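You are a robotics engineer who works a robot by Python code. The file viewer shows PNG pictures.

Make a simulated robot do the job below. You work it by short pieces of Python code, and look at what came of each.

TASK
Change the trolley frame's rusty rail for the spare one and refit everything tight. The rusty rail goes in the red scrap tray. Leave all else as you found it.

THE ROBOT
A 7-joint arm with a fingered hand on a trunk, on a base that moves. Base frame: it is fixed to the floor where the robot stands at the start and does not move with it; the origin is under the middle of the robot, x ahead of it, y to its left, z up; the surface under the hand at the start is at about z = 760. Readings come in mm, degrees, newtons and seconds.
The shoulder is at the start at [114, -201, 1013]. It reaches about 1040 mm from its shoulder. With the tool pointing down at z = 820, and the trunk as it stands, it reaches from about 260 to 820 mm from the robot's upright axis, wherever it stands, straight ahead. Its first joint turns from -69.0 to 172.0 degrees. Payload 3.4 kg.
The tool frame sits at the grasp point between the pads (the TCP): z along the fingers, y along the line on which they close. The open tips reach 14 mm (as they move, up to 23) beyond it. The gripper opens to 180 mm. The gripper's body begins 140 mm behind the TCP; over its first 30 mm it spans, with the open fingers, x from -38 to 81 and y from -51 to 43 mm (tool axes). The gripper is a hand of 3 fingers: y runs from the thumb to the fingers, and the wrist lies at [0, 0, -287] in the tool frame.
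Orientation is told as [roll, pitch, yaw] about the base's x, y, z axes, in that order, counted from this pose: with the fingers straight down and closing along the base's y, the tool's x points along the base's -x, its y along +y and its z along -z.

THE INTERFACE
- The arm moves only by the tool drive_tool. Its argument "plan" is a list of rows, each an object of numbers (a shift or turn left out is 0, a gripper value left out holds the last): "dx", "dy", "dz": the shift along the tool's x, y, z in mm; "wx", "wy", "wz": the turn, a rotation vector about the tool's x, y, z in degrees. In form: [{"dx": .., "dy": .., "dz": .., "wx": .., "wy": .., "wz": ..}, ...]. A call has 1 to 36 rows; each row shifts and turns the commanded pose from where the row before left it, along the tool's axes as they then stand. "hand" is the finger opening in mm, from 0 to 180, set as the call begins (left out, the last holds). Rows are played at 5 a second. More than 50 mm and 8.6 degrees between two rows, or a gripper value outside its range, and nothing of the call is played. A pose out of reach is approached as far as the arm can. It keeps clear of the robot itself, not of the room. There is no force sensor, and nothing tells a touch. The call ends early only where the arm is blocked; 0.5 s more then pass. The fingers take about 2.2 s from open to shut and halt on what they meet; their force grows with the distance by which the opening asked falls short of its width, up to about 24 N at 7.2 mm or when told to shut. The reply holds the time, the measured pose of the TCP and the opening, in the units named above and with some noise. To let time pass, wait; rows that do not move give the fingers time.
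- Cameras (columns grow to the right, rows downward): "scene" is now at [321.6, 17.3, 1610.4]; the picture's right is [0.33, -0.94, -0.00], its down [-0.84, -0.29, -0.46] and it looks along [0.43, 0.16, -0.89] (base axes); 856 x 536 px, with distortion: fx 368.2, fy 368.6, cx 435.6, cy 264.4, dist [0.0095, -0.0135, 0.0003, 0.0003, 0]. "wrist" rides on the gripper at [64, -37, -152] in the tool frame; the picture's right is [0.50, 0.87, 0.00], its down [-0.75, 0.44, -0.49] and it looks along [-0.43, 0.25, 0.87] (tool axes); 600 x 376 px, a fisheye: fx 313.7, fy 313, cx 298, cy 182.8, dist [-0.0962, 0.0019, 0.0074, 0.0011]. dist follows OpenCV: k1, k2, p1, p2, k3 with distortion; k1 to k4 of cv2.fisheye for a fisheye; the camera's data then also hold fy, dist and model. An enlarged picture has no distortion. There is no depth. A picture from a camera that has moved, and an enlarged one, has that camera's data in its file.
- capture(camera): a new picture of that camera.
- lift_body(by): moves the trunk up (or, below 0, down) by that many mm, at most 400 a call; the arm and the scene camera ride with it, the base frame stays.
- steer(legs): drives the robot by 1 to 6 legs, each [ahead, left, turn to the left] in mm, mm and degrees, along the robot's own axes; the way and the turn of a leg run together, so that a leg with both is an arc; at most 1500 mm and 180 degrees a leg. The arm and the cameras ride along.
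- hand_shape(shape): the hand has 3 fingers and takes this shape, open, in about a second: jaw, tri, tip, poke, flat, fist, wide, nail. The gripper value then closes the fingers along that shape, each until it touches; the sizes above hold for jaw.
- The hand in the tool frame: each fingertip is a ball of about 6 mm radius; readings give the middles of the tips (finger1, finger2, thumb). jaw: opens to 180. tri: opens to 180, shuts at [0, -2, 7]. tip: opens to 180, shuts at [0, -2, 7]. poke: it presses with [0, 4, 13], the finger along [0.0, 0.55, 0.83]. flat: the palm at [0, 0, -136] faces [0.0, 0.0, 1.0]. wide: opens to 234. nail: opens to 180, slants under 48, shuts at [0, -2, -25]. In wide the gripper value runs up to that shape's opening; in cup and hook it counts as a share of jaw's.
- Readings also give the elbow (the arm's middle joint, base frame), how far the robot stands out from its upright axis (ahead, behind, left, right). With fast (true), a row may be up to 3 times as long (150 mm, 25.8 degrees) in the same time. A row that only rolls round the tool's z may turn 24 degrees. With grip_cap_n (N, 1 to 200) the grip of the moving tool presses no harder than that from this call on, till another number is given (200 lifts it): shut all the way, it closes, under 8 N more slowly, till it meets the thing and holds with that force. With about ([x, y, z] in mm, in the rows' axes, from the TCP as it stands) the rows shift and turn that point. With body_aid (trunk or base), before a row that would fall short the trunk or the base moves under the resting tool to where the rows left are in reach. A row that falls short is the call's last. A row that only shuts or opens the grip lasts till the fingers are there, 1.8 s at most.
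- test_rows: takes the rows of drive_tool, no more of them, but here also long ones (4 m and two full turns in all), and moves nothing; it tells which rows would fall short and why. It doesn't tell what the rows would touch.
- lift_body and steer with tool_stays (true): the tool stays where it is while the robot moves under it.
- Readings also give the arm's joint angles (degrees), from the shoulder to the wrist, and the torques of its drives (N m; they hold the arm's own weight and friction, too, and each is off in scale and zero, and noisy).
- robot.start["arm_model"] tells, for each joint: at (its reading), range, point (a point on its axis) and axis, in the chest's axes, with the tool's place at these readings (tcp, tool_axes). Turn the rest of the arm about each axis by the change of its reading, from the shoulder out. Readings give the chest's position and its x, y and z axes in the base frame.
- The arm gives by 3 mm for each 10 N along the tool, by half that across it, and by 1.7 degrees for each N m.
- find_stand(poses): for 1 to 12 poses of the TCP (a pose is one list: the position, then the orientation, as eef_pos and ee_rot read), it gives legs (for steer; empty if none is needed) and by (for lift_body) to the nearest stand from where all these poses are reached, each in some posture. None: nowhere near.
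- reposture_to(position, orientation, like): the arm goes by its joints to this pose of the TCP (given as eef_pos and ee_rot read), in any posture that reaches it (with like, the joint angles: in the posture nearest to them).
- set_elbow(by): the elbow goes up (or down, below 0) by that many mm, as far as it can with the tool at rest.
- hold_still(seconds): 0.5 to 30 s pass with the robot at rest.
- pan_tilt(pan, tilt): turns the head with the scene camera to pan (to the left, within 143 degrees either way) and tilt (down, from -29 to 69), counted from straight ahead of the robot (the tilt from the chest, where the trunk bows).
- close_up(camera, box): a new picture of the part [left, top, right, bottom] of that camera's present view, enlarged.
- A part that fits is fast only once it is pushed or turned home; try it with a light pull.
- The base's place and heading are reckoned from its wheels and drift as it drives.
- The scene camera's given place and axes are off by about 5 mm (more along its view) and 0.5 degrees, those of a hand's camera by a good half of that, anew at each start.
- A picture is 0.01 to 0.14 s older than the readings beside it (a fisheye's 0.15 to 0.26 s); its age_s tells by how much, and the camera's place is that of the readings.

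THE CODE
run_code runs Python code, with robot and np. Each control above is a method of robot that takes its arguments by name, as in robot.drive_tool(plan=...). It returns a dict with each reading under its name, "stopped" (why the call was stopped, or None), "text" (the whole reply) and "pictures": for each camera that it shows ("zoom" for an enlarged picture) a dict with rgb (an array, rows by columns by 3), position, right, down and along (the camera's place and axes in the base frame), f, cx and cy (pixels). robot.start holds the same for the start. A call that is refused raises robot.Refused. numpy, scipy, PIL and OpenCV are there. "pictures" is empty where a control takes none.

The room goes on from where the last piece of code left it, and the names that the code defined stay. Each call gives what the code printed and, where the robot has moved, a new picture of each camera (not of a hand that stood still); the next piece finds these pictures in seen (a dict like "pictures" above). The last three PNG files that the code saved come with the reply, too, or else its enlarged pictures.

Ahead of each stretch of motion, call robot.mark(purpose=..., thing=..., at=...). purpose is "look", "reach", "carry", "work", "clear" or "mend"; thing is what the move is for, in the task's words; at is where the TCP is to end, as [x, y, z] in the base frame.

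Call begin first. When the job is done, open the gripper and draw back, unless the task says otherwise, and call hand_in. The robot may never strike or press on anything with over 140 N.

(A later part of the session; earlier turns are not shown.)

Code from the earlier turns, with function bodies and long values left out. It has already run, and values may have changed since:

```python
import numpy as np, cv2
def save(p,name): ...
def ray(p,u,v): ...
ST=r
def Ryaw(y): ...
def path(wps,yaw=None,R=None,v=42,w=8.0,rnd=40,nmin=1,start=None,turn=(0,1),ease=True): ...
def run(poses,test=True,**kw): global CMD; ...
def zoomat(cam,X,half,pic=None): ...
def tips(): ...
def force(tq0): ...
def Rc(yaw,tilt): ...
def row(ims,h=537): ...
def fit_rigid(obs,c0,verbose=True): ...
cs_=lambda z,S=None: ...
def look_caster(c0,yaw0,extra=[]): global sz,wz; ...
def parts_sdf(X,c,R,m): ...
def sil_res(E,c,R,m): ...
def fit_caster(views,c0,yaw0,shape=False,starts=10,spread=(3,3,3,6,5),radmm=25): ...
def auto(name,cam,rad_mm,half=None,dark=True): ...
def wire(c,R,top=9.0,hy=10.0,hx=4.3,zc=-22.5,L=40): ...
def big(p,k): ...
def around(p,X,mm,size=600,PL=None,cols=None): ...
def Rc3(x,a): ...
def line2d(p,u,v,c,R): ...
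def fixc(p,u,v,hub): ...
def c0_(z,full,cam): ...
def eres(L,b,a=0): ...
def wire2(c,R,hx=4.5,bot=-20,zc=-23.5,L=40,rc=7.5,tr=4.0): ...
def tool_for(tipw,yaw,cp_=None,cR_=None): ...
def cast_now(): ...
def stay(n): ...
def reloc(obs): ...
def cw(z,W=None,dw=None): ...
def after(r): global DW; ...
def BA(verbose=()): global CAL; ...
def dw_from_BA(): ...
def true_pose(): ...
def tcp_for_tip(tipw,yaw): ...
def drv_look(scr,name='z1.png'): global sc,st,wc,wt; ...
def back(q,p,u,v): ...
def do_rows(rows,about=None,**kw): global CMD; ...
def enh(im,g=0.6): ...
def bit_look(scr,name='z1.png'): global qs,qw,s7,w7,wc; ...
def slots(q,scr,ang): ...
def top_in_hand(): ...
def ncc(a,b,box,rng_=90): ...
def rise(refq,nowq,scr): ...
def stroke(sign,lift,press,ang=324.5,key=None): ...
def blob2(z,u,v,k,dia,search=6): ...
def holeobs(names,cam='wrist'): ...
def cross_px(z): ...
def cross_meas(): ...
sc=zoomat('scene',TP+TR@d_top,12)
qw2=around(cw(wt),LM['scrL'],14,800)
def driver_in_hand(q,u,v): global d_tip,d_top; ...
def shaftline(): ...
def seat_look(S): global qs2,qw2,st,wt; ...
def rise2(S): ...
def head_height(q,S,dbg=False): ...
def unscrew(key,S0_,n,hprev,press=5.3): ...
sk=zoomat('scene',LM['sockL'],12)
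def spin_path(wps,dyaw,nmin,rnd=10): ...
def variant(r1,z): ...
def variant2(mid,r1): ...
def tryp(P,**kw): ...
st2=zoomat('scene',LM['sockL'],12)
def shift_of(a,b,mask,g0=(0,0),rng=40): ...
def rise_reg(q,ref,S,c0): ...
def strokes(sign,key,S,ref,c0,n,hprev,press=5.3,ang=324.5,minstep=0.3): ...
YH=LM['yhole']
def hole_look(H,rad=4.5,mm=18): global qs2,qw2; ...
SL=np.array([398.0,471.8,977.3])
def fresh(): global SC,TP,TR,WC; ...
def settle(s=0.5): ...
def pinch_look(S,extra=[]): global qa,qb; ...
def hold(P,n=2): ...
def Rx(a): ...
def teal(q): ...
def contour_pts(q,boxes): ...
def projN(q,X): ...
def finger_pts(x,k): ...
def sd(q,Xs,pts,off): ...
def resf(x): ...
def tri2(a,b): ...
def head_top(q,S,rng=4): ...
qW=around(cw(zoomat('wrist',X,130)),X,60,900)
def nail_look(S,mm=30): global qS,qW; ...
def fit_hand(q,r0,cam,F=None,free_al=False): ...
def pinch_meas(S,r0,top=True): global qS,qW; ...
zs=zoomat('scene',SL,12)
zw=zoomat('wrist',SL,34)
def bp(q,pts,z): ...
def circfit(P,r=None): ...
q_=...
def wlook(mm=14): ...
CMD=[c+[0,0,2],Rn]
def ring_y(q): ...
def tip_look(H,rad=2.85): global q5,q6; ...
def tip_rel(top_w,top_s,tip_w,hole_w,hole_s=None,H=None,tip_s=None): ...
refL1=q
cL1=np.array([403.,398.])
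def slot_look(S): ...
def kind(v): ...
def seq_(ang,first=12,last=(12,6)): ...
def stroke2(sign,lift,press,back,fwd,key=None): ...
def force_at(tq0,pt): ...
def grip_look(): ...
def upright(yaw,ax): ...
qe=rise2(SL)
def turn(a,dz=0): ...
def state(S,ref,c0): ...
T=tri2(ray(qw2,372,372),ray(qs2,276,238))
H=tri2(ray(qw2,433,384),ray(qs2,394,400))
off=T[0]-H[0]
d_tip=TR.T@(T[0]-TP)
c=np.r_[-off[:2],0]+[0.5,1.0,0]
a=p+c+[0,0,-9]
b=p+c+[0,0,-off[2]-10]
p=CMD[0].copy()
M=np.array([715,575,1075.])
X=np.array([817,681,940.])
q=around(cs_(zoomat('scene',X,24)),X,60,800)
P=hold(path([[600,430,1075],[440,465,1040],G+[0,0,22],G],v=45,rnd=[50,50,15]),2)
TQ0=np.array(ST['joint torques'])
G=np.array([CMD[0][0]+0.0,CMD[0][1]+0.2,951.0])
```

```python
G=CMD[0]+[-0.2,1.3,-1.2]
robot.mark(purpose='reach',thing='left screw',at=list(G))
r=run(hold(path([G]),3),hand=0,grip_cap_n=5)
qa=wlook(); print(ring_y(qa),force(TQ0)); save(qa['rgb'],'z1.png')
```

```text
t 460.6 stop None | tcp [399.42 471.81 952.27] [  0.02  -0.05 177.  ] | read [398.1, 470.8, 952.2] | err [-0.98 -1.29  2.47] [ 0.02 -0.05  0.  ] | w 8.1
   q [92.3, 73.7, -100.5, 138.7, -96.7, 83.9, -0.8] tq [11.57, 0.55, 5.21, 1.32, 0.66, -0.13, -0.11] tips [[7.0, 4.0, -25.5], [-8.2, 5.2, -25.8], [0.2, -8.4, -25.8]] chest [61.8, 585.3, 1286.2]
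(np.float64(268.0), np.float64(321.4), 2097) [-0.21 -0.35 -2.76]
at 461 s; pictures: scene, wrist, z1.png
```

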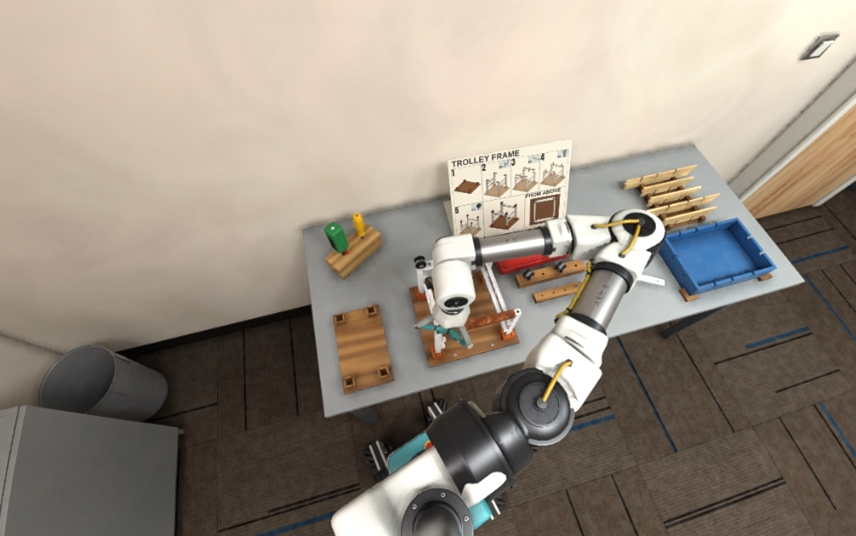

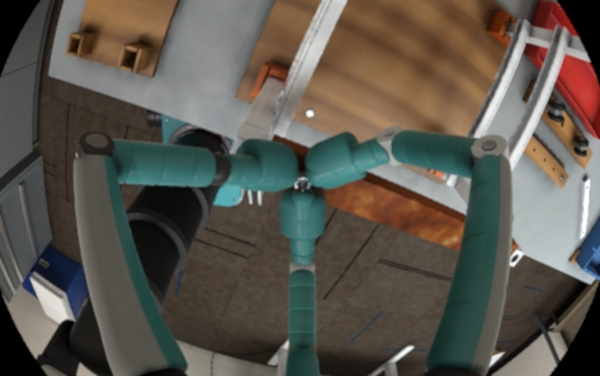

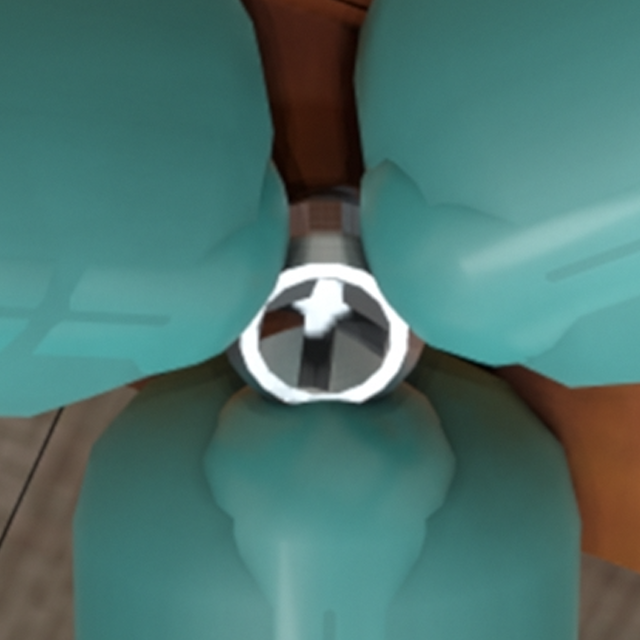

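```python
G=CMD[0]+[0,0,8.5]
robot.mark(purpose='work',thing='left screw',at=list(G))
r=run([(G,CMD[1].copy())]*2)
qb=wlook(); print(ring_y(qb),force(TQ0)); save(np.hstack([qa['rgb'],qb['rgb']]),'z1.png')
```

```text
t 461.3 stop None | tcp [398.42 471.06 958.97] [  0.01  -0.24 177.  ] | read [397.0, 470.3, 960.1] | err [-1.98 -2.04  0.67] [ 0.01 -0.24 -0.  ] | w 5.5
   q [92.9, 74.0, -99.8, 139.0, -95.6, 84.6, -0.9] tq [13.86, -0.79, 6.86, 1.47, 1.04, -0.52, -0.04] tips [[7.0, 4.0, -25.5], [-7.1, 3.8, -25.5], [-0.1, -6.8, -27.1]] chest [62.3, 584.6, 1286.1]
(np.float64(203.0), np.float64(323.8), 504) [0.01 1.05 3.32]
at 461 s; pictures: scene, wrist, z1.png
```

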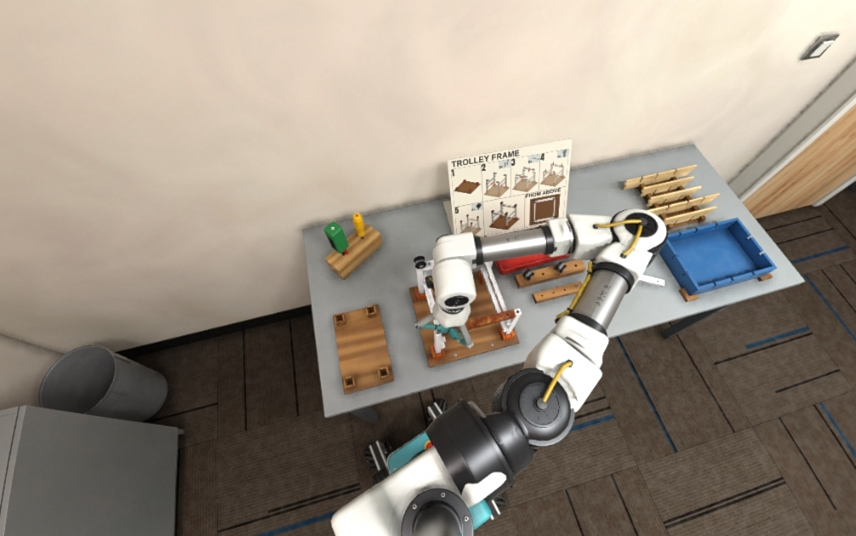

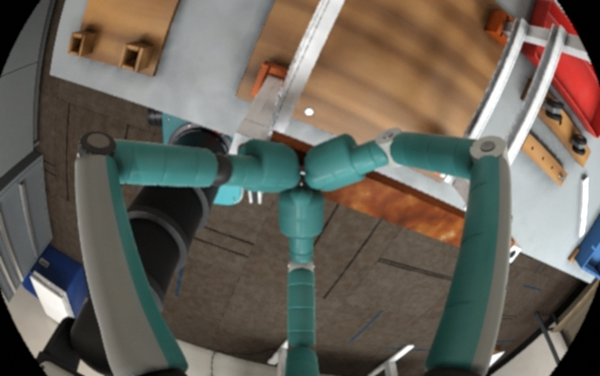

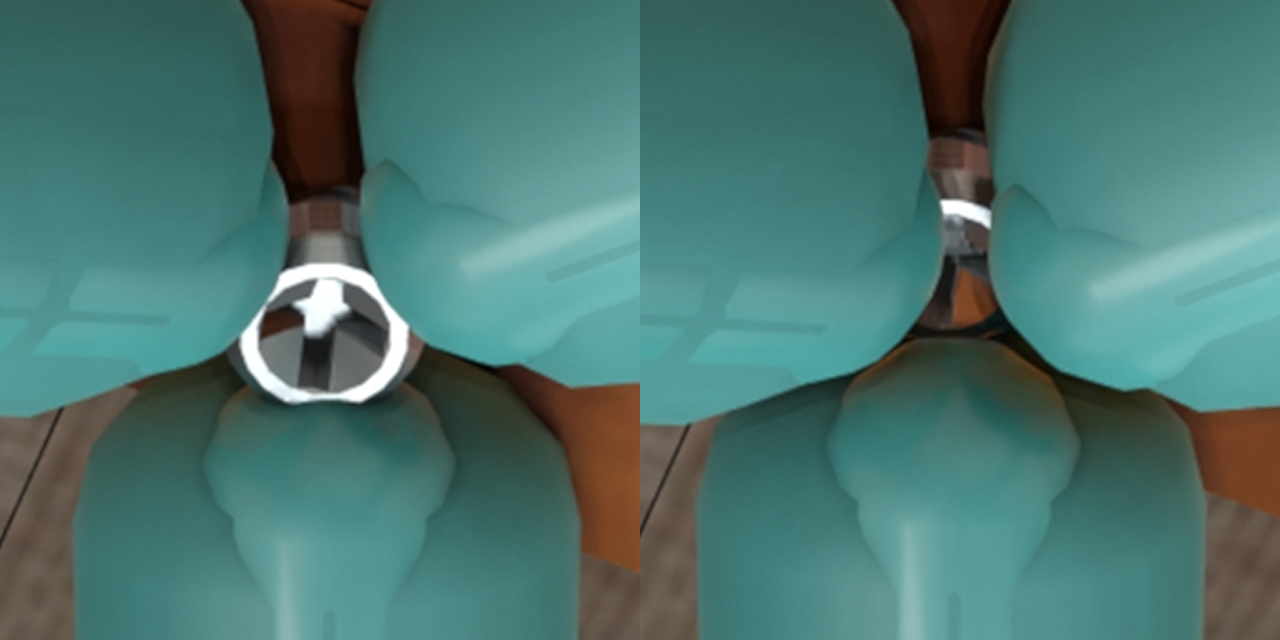

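```python
print(q_['position'],qW['position'],zw['position'])
save(np.hstack([q_['rgb'],qW['rgb']]),'z1.png')
save(np.vstack([np.hstack([zs['rgb'],st2['rgb']]),np.hstack([sk['rgb'],sc['rgb']])]),'z2.png')
```

```text
[ 465.87  442.09 1108.09] [ 464.14  504.63 1106.  ] [ 464.8  440.8 1106.2]
at 461 s; pictures: z1.png, z2.png
```

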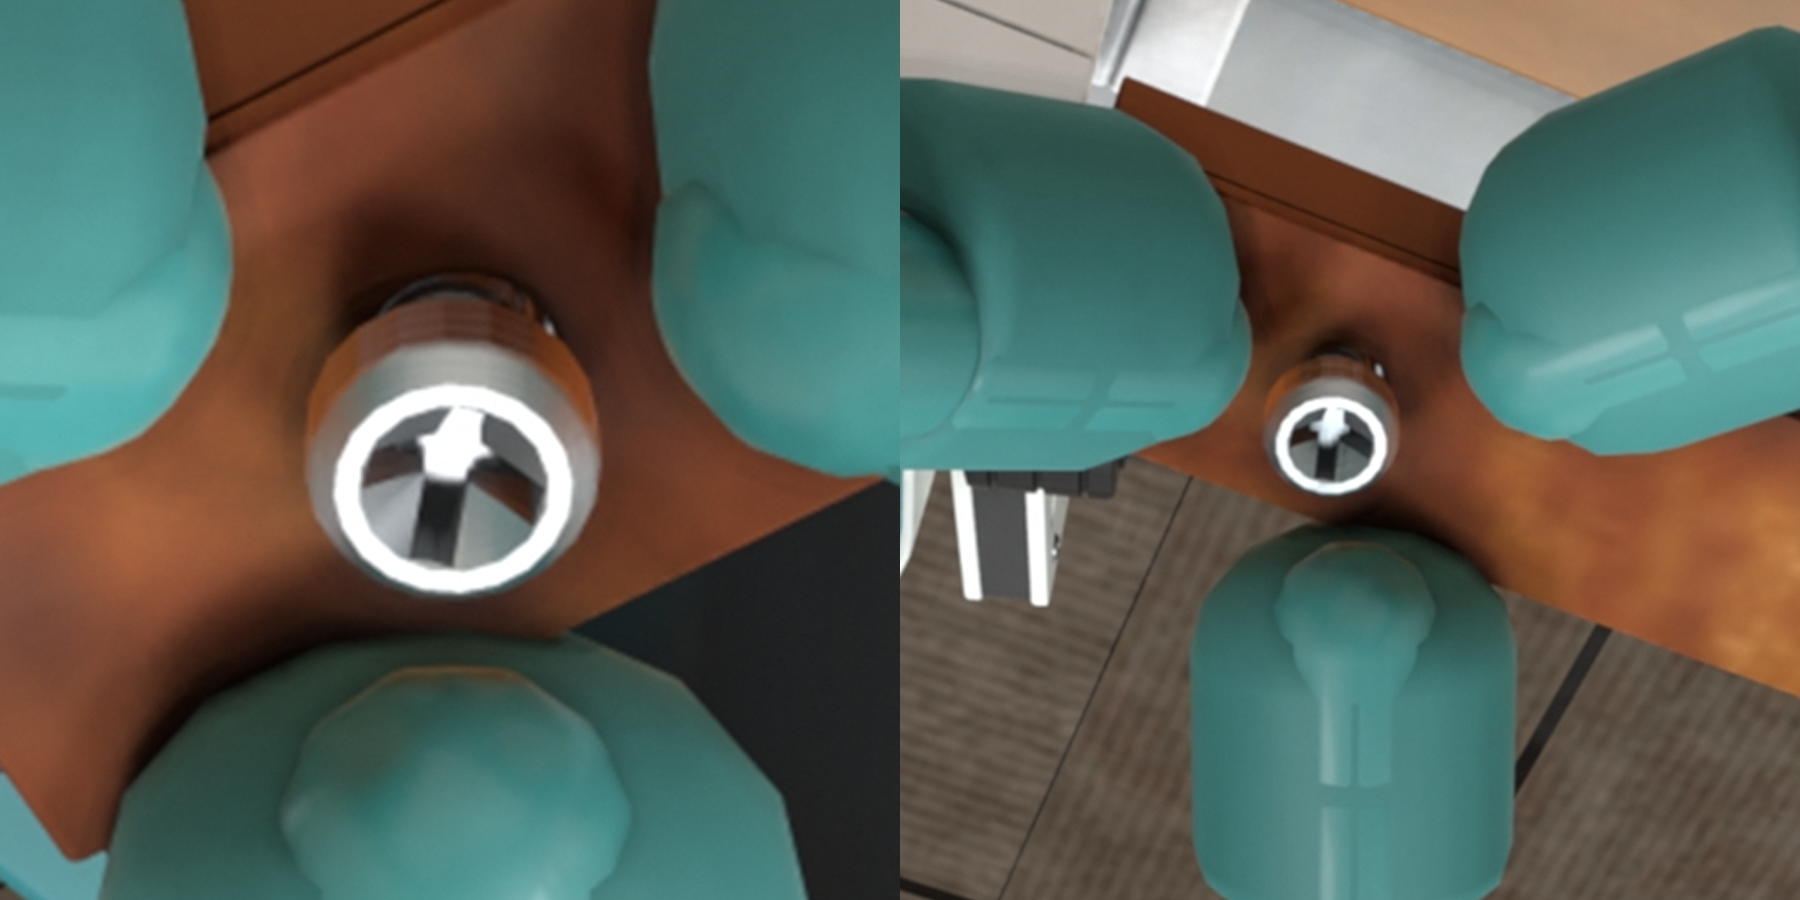

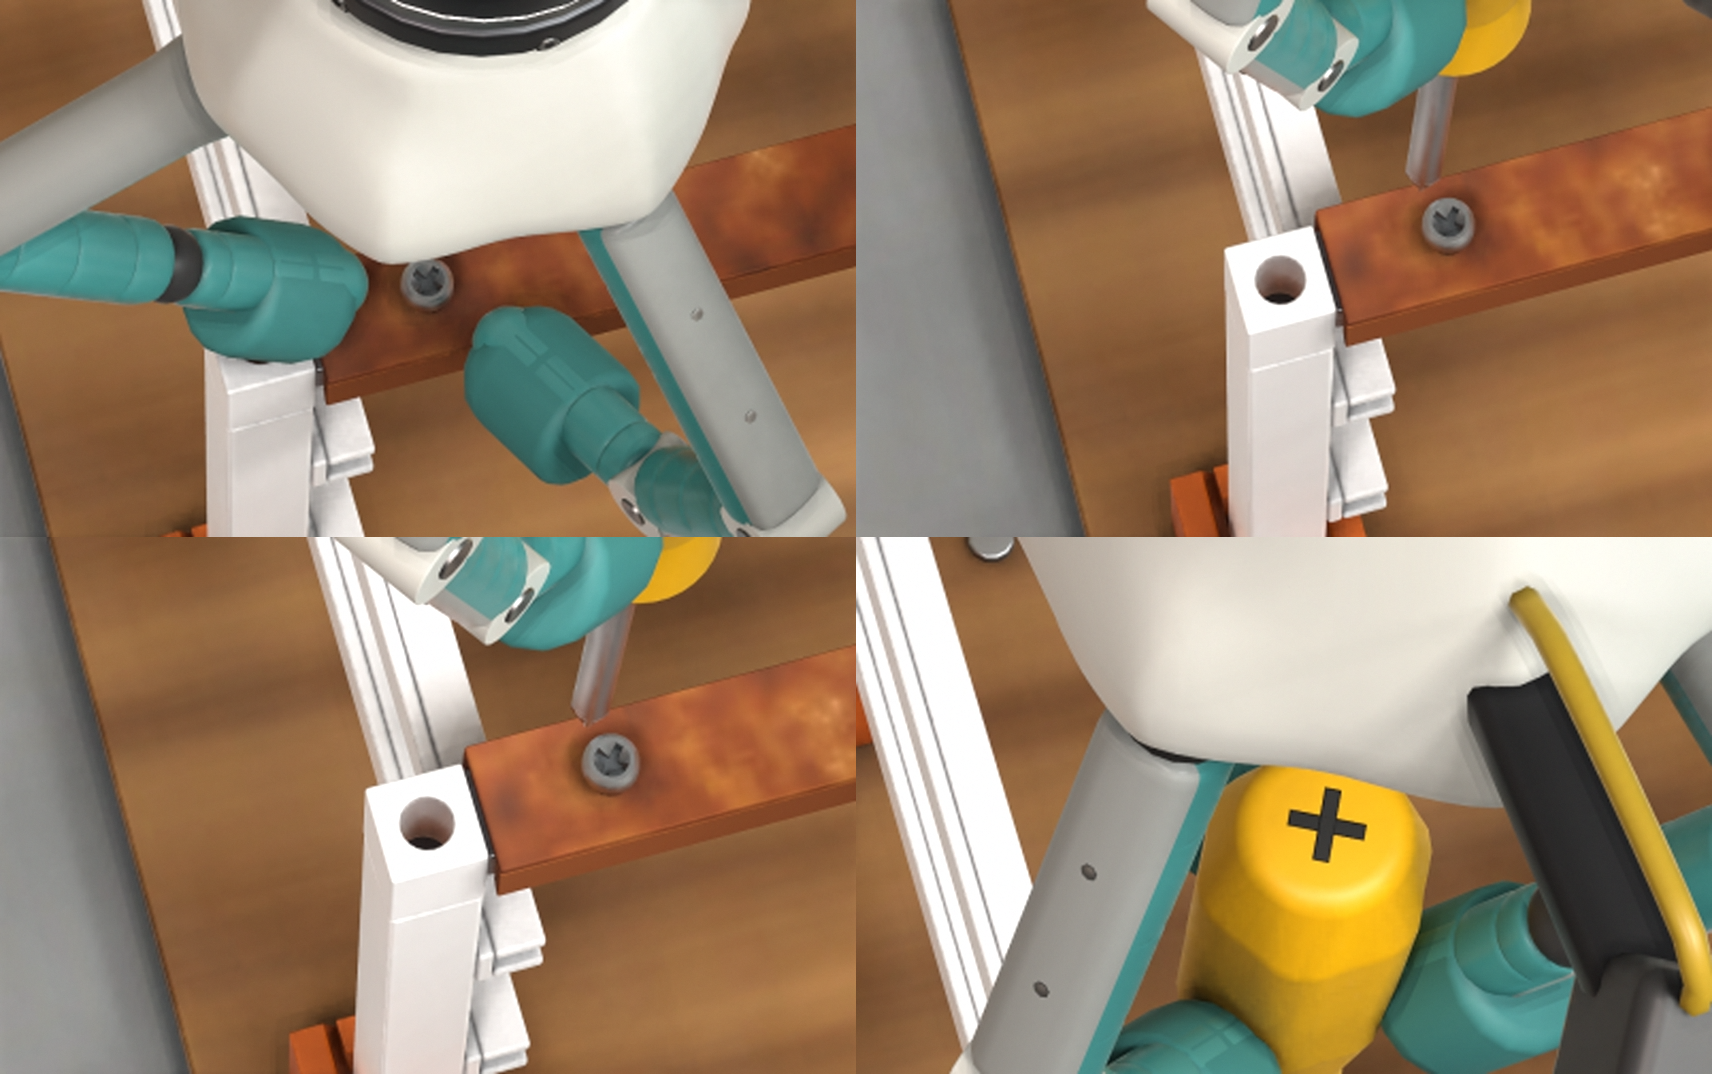

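```python
p=CMD[0].copy(); M=np.array([470,450,1070.])
robot.mark(purpose='mend',thing='left screw',at=list(M))
r=run(path([p+[0,0,60],M],v=45,rnd=30),hand=22,grip_cap_n=200)
qe2=rise2(SL); print(rise_reg(qe2,qe,SL,cL1))
G=np.array([819.2,684.0,975.])
robot.mark(purpose='reach',thing='yellow screwdriver',at=list(G))
r=robot.hand_shape(shape='jaw')
P=hold(path([[620,500,1078],[805,668,1060],G],yaw=176,v=45,rnd=[60,45]),1)
r=run(P,hand=50)
X=np.array([817.5,681,952.5])
qa=around(cw(zoomat('wrist',X,50)),X,30,800)
save(np.hstack([enh(qa['rgb'],1.3),qe2['rgb']]),'z1.png')
```

```text
t 463.0 stop None | tcp [ 467.8   447.47 1069.6 ] [ -0.12  -0.34 177.03] | read [467.9, 448.6, 1071.0] | err [-2.2  -2.53 -0.4 ] [-0.12 -0.34  0.03] | w 22.1
   q [102.4, 76.7, -90.7, 127.5, -81.5, 96.9, -15.0] tq [13.58, -2.73, 6.94, -0.92, 0.78, -0.11, -0.12] tips [[14.2, 9.2, -25.5], [-14.5, 8.6, -24.4], [0.5, -17.0, -25.4]] chest [62.0, 583.9, 1289.8]
(0.07, 0.01, array([2. , 5.3]))
t 467.1 stop None | tcp [816.98 681.45 973.09] [  0.07  -0.22 176.  ] | read [816.3, 681.3, 972.4] | err [-2.22 -2.55 -1.91] [ 0.07 -0.22  0.  ] | w 50.6
   q [89.8, 17.1, -93.7, 28.5, -87.1, 87.2, -53.9] tq [30.26, 0.21, 4.37, 0.0, 0.79, -0.24, -0.04] tips [[26.9, 14.5, 7.5], [-26.8, 16.2, 7.0], [0.9, -31.1, 6.7]] chest [64.2, 587.7, 1289.5]
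at 467 s; pictures: scene, wrist, z1.png
```

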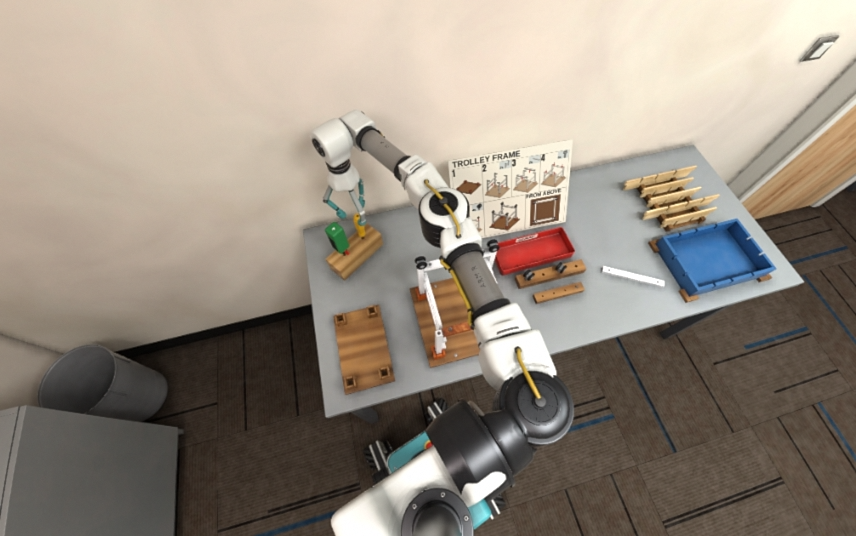

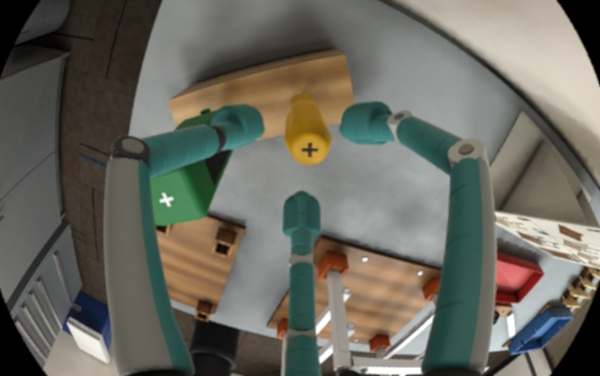

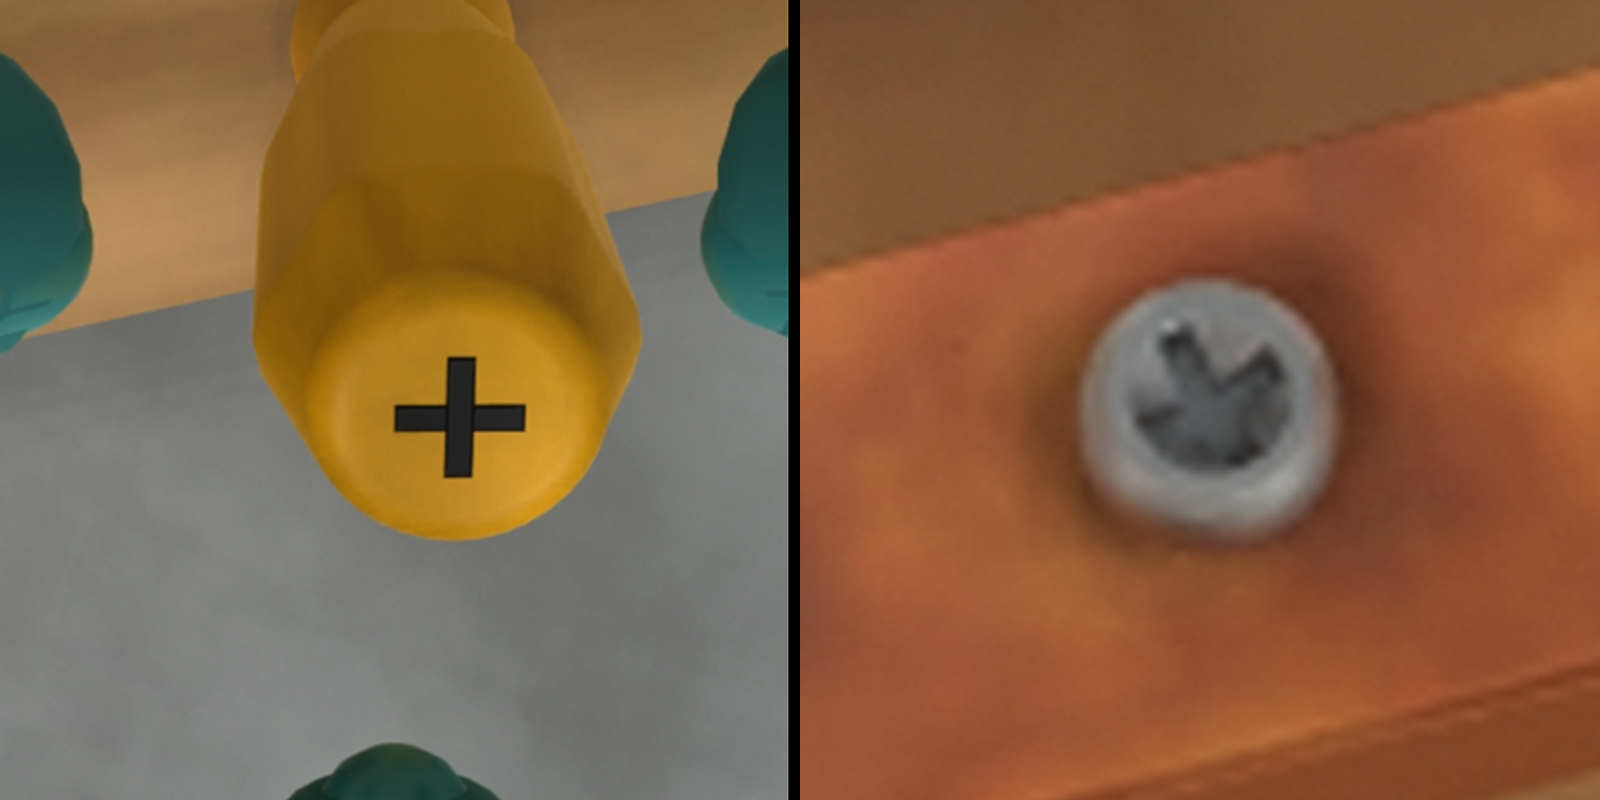

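```python
G=np.array([819.8,684.0,917.5])
robot.mark(purpose='reach',thing='yellow screwdriver',at=list(G))
r=run(path([G],v=22),hand=44)
r=robot.drive_tool(plan=[{}],hand=24); after(r); d_top=np.array([0,0,-37.]); print(top_in_hand())
d_top=np.array([0.7,1.6,-36.]); d_tip=np.array([-0.5,0.5,155.])
Hh=SL+[0,0,9]-Ryaw(78)@d_tip+[1.0,-0.3,0]
p=CMD[0].copy()
P1=path([p+[0,0,95],[790,648,1112],[690,528,1178],[605,425,1180],[440,462,1178],Hh+[0,0,22],Hh],yaw=78,v=45,w=8.4,rnd=[30,50,50,50,30,12],turn=(0.1,0.9))
P1=hold(P1,2)
robot.mark(purpose='carry',thing='yellow screwdriver to the left screw',at=list(Hh))
r=run(P1)
print(top_in_hand())
seat_look(SL)
```

```text
t 469.0 stop None | tcp [817.45 680.68 916.19] [ -0.04  -0.1  176.05] | read [816.2, 681.3, 916.2] | err [-2.35 -3.32 -1.31] [-0.04 -0.1   0.05] | w 44.7
   q [85.5, 16.2, -94.0, 26.3, -87.6, 82.8, -55.1] tq [31.01, 0.93, 4.05, 0.49, 0.79, -0.25, -0.04] tips [[24.0, 13.9, 7.2], [-25.1, 14.4, 7.5], [-0.4, -28.2, 7.0]] chest [64.1, 587.5, 1289.5]
t 470.4 stop None | tcp [817.4  680.6  915.83] [  0.    -0.11 176.02] | read [816.2, 681.1, 915.8] | err [-2.4  -3.4  -1.67] [ 0.   -0.11  0.02] | w 29.5
   q [85.5, 16.2, -94.0, 26.3, -87.6, 82.8, -55.0] tq [31.59, 0.64, 4.24, 0.35, 1.01, -0.2, -0.08] tips [[13.8, 8.0, 5.8], [-13.6, 7.9, 6.0], [-0.3, -17.9, 5.1]] chest [64.2, 587.6, 1289.5]
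(array([  1.46,  -0.47, -36.47]), np.float64(-29.894017131296323))
t 475.3 stop None | tcp [ 397.    469.08 1142.  ] [ 0.12 -0.02 77.81] | read [394.9, 468.0, 1142.9] | err [-2.39 -1.83  0.7 ] [ 0.12 -0.02 -0.19] | w 28.9
   q [114.4, 71.8, -89.0, 134.6, -68.1, 101.4, 98.0] tq [12.25, -4.67, 5.61, -3.01, 0.82, -0.19, -0.13] tips [[13.8, 8.0, 5.8], [-13.6, 7.9, 6.0], [0.5, -18.5, 5.8]] chest [61.5, 583.7, 1291.0]
(array([  1.52,  -1.59, -36.51]), np.float64(-29.746398672951734))
at 475 s; pictures: scene, wrist, z1.png
```

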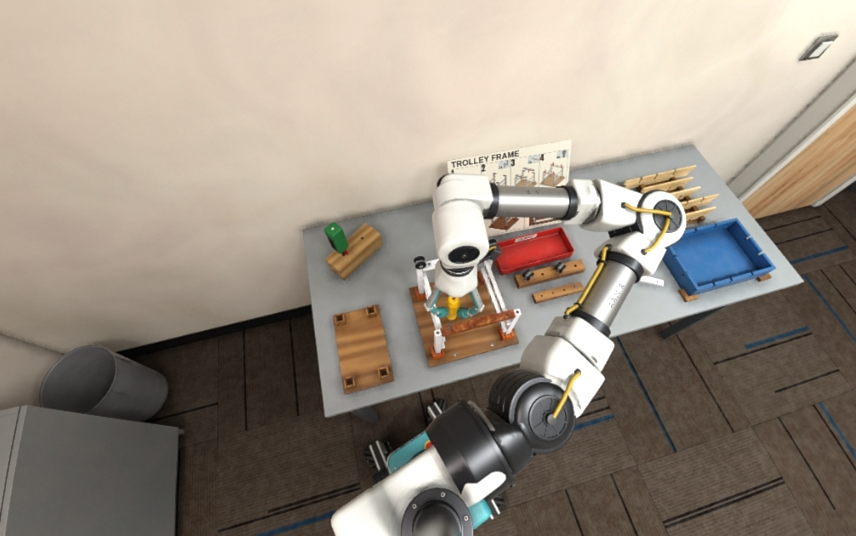

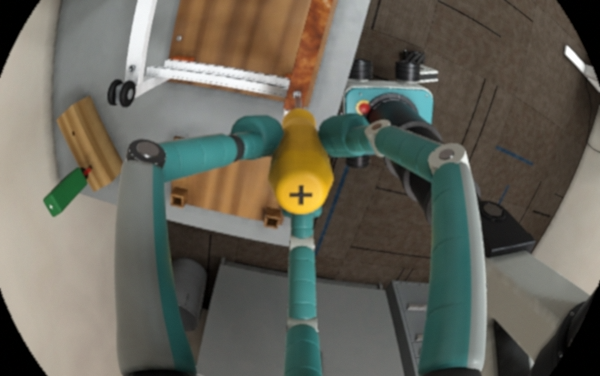

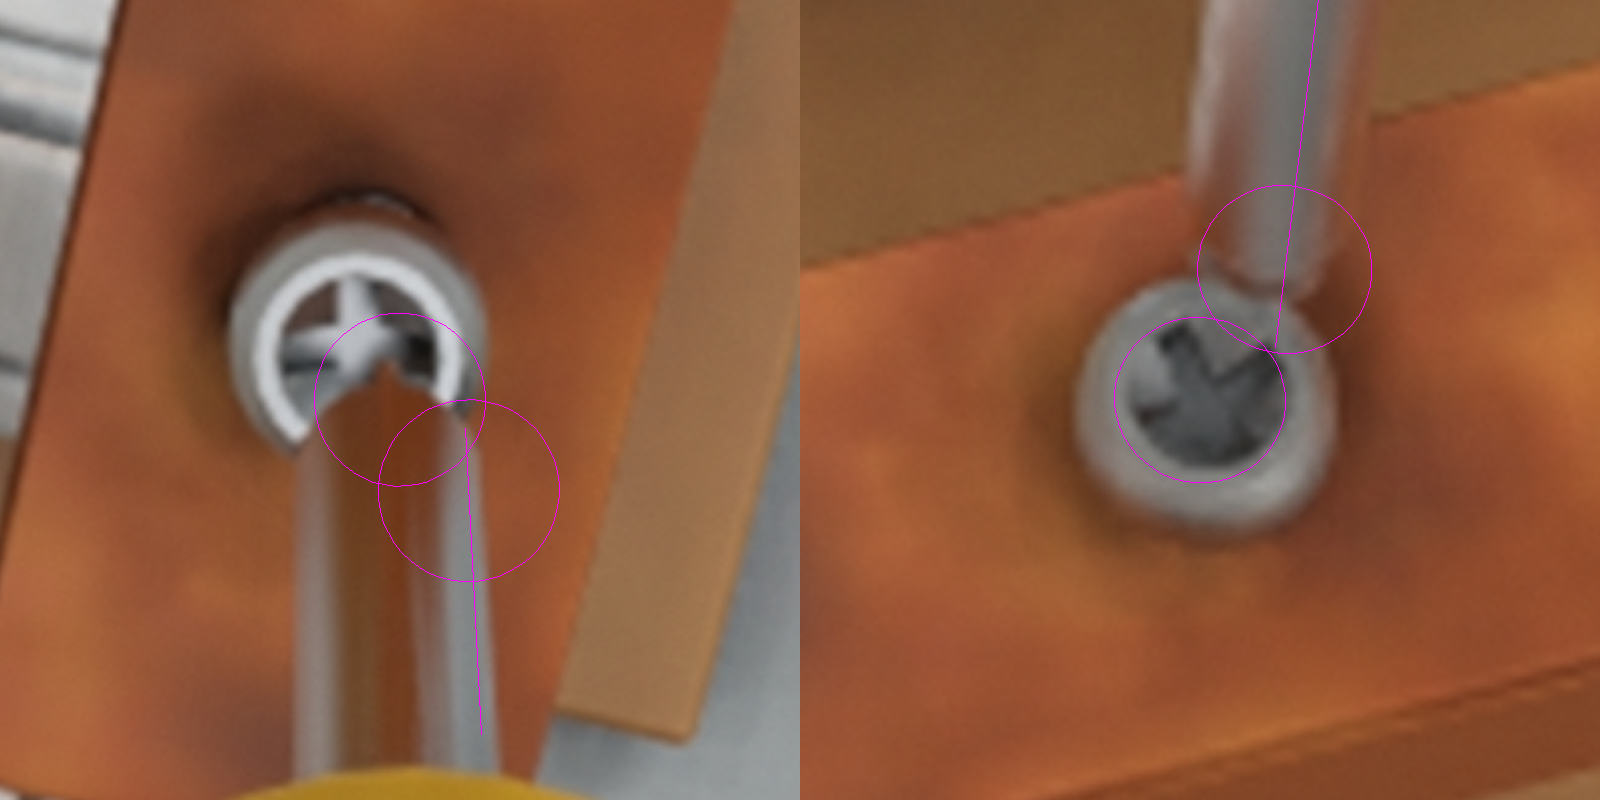

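```python
Hs=tri2(ray(qw2,358,357),ray(qs2,408,391)); E=tri2(ray(qw2,389,469),ray(qs2,474,210))
print(driver_in_hand(qw2,389,469)); off=E[0]-Hs[0]+TR@(d_tip-d_top)/191*8.6; print(Hs,E,off)
c=np.array([-off[0]-0.3,-off[1]-1.0,0])
G=CMD[0]+c+[0,0,-8.5]
robot.mark(purpose='reach',thing='left screw',at=list(G))
r=run(hold(path([CMD[0]+c+[0,0,-4],G],v=5,rnd=2),3))
TQ0=np.array(ST['joint torques']); seat_look(SL); print(TP+TR@d_tip)
```

```text
top [  1.51  -1.59 -36.5 ] tip [ -1.13  -2.16 154.5 ]
[399.04 469.86 987.5 ]
(array([399.43, 471.33, 974.17]), [np.float64(0.2648083796518928), np.float64(0.2648083796518872)]) (array([398.76, 469.79, 995.04]), [np.float64(0.2553324096833139), np.float64(0.25533240968308263)]) [-0.63 -1.42 12.27]
t 476.3 stop None | tcp [ 397.69  469.71 1133.65] [ 0.14 -0.05 77.97] | read [397.0, 469.5, 1133.3] | err [-2.03 -1.62  0.85] [ 0.14 -0.05 -0.03] | w 28.9
   q [113.4, 71.8, -89.4, 135.0, -69.3, 100.5, 98.0] tq [13.18, -4.09, 6.14, -2.2, 0.93, -0.05, -0.11] tips [[13.8, 8.0, 5.8], [-13.6, 7.9, 6.0], [0.5, -18.5, 5.8]] chest [61.5, 583.7, 1291.0]
[399.71 470.59 979.15]
at 476 s; pictures: scene, wrist, z1.png
```

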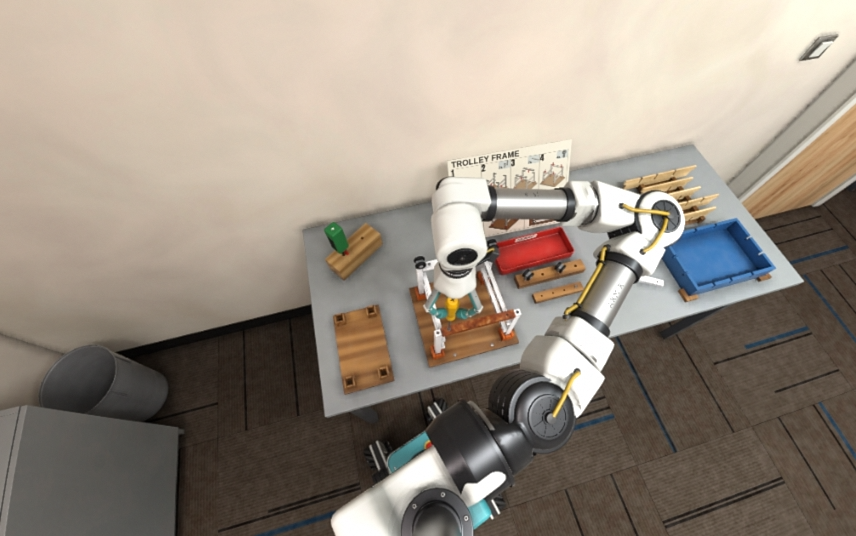

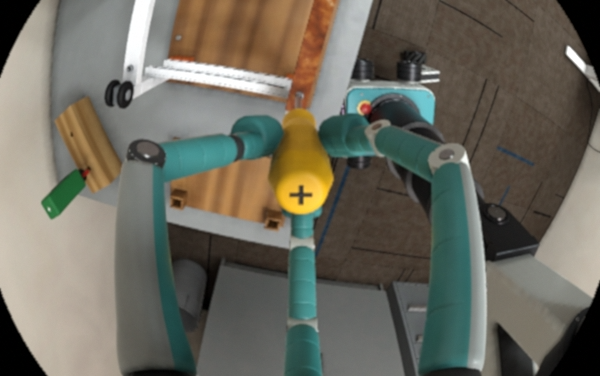

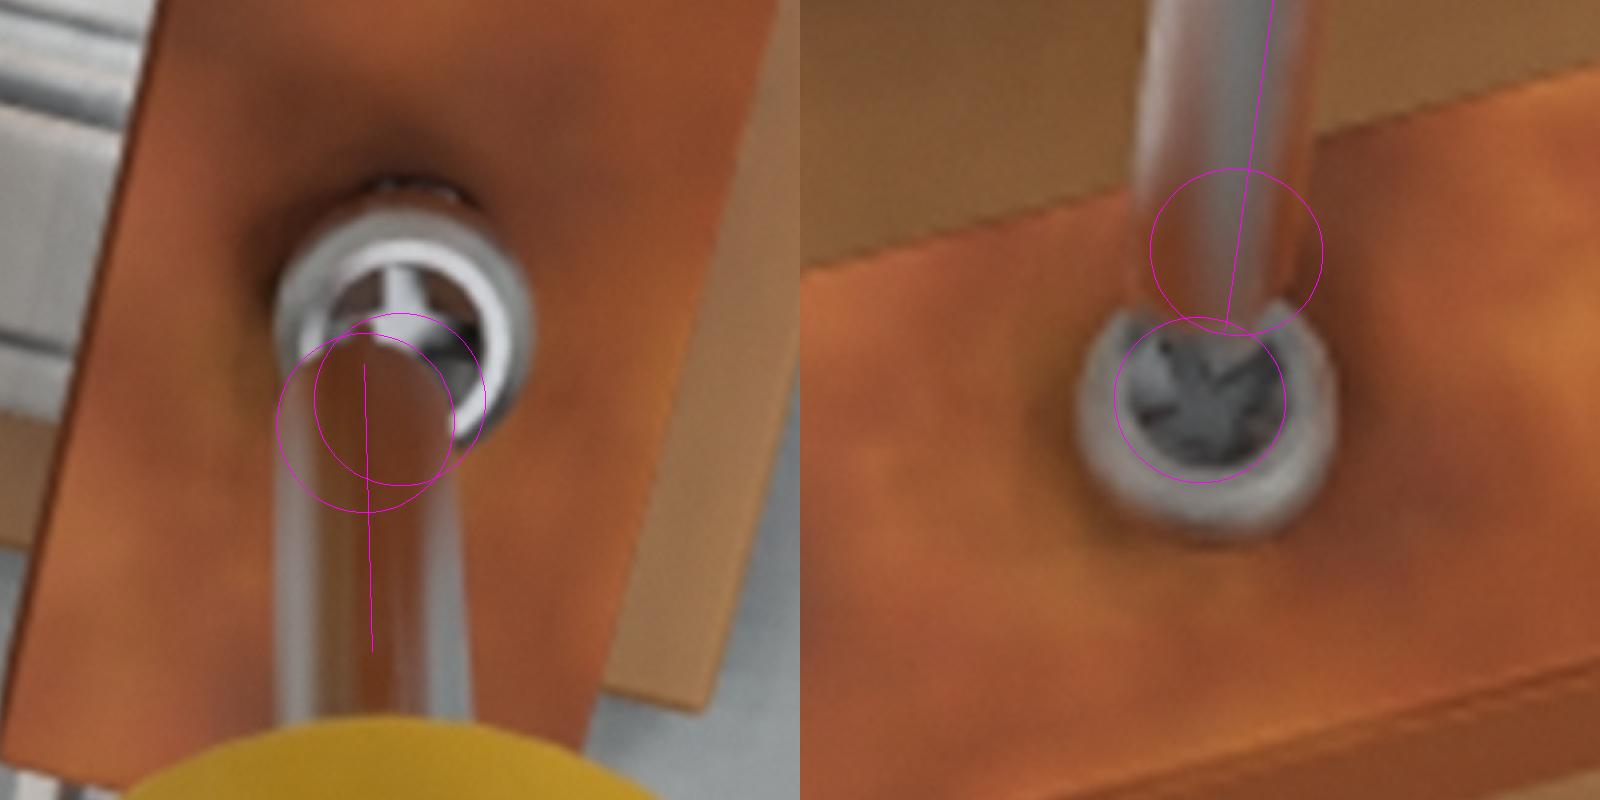

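```python
Hs=tri2(ray(qw2,405,344),ray(qs2,408,391)); E=tri2(ray(qw2,366,424),ray(qs2,415,250)); off=E[0]-Hs[0]+TR@(d_tip-d_top)/191*8.6; print(off)
c=np.array([-off[0]*.8,-off[1]*.8,0])
G=CMD[0]+c+[0,0,-12.5]
robot.mark(purpose='work',thing='left screw',at=list(G))
r=run(hold(path([CMD[0]+c+[0,0,-2],G],v=3.5,rnd=1),1))
seat_look(SL); N0=(qw2,qs2); print(force_at(TQ0,SL),top_in_hand(),rise_reg(qs2,refL1,SL,cL1)); slot_look(SL)
```

```text
[1.27 0.17 3.53]
t 477.8 stop None | tcp [ 396.43  470.74 1126.59] [-0.05 -0.02 77.89] | read [395.2, 470.7, 1129.0] | err [-2.27 -0.46  6.29] [-0.05 -0.02 -0.11] | w 29.3
   q [112.5, 72.2, -89.6, 135.4, -70.4, 99.9, 97.9] tq [8.1, -3.85, 2.5, 0.1, -0.3, -0.05, -0.12] tips [[13.8, 7.8, 4.9], [-13.6, 7.9, 6.0], [0.5, -18.5, 5.8]] chest [59.9, 585.5, 1290.9]
(array([  0.33,   0.05, -17.32]), array([0.12])) (array([  0.77,  -2.13, -37.49]), np.float64(-29.12215441703078)) (-0.06, -0.01, array([0.4, 0.9]))
at 478 s; pictures: scene, wrist, z1.png, z2.png
```

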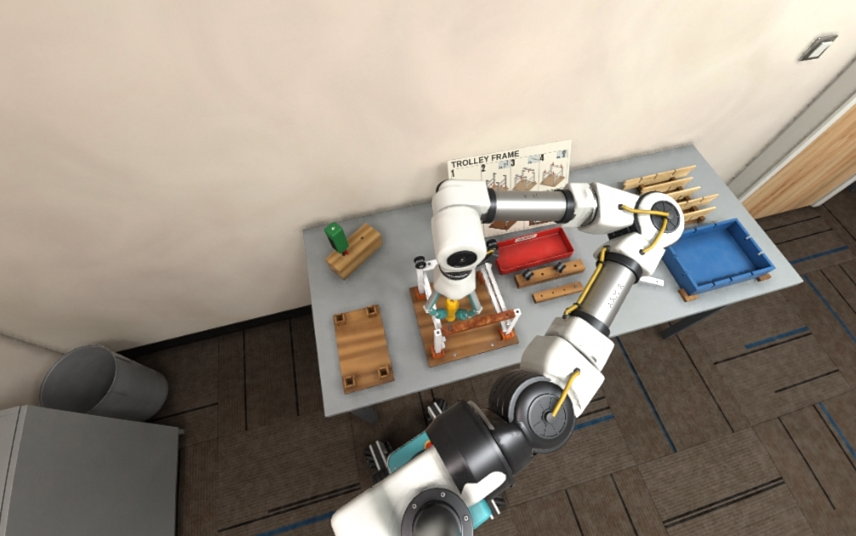

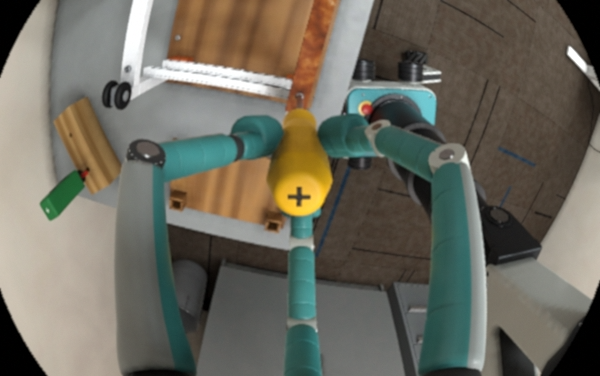

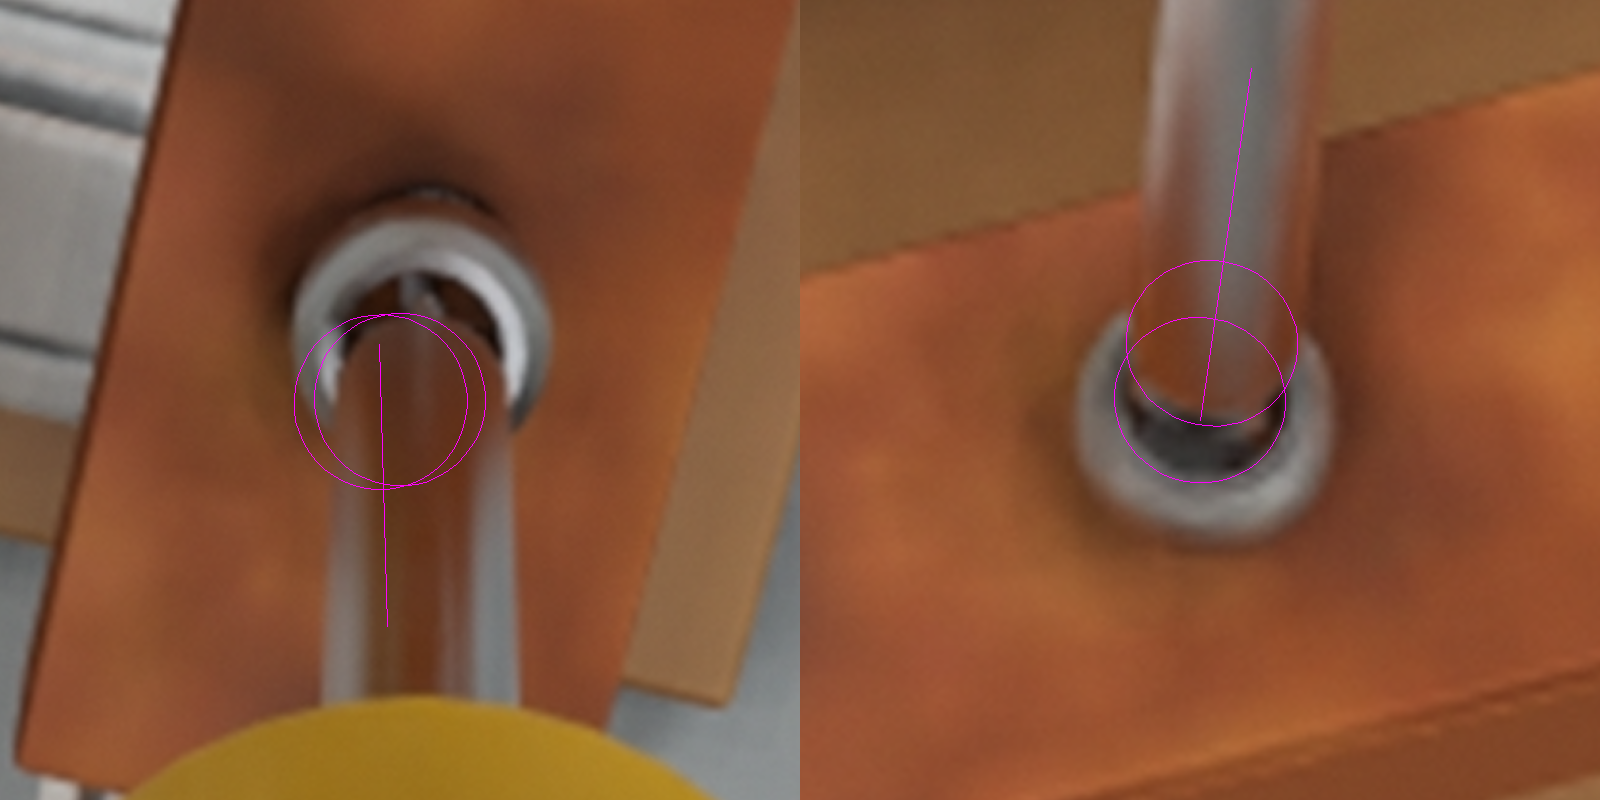

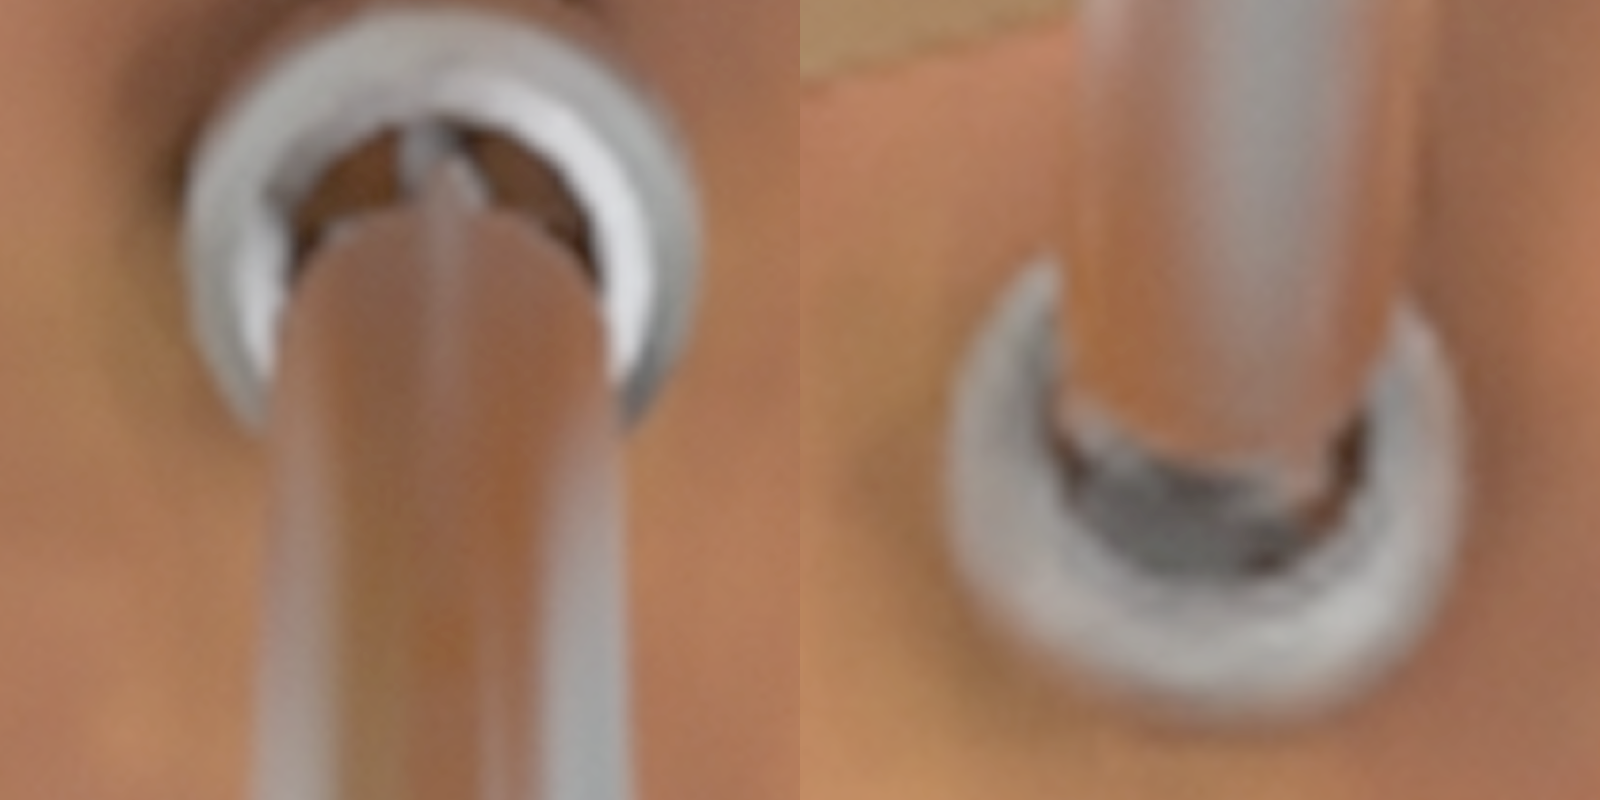

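```python
AB=[0,-1.8,0]
robot.mark(purpose='work',thing='left screw',at=list(CMD[0]))
r=do_rows([dict(wz=-w) for w in (7,9,9,7)]+[{}],about=AB); after(r)
state(SL,N0[1],cL1); N1=(qw2,qs2)
```

```text
t 479.4 stop None | tcp [ 397.46  469.99 1127.19] [ -0.07   0.23 109.79] | read [395.3, 470.3, 1129.2] | err [-1.31 -0.22  6.89] [-0.07  0.23 -0.21] | w 29.3
   q [111.2, 72.0, -88.1, 135.4, -70.6, 100.5, 66.3] tq [9.49, -4.3, 2.64, -0.27, -0.15, -0.06, -0.06] tips [[13.8, 7.8, 4.9], [-13.6, 7.9, 6.0], [0.5, -18.5, 5.8]] chest [59.7, 585.8, 1290.9]
F [  0.27   0.04 -15.32] top (array([  1.12,  -2.21, -38.01]), np.float64(-28.89570818347857)) rise (0.06, 0.08, array([ 0.8, -2.7]))
at 479 s; pictures: scene, wrist, z2.png, z1.png
```

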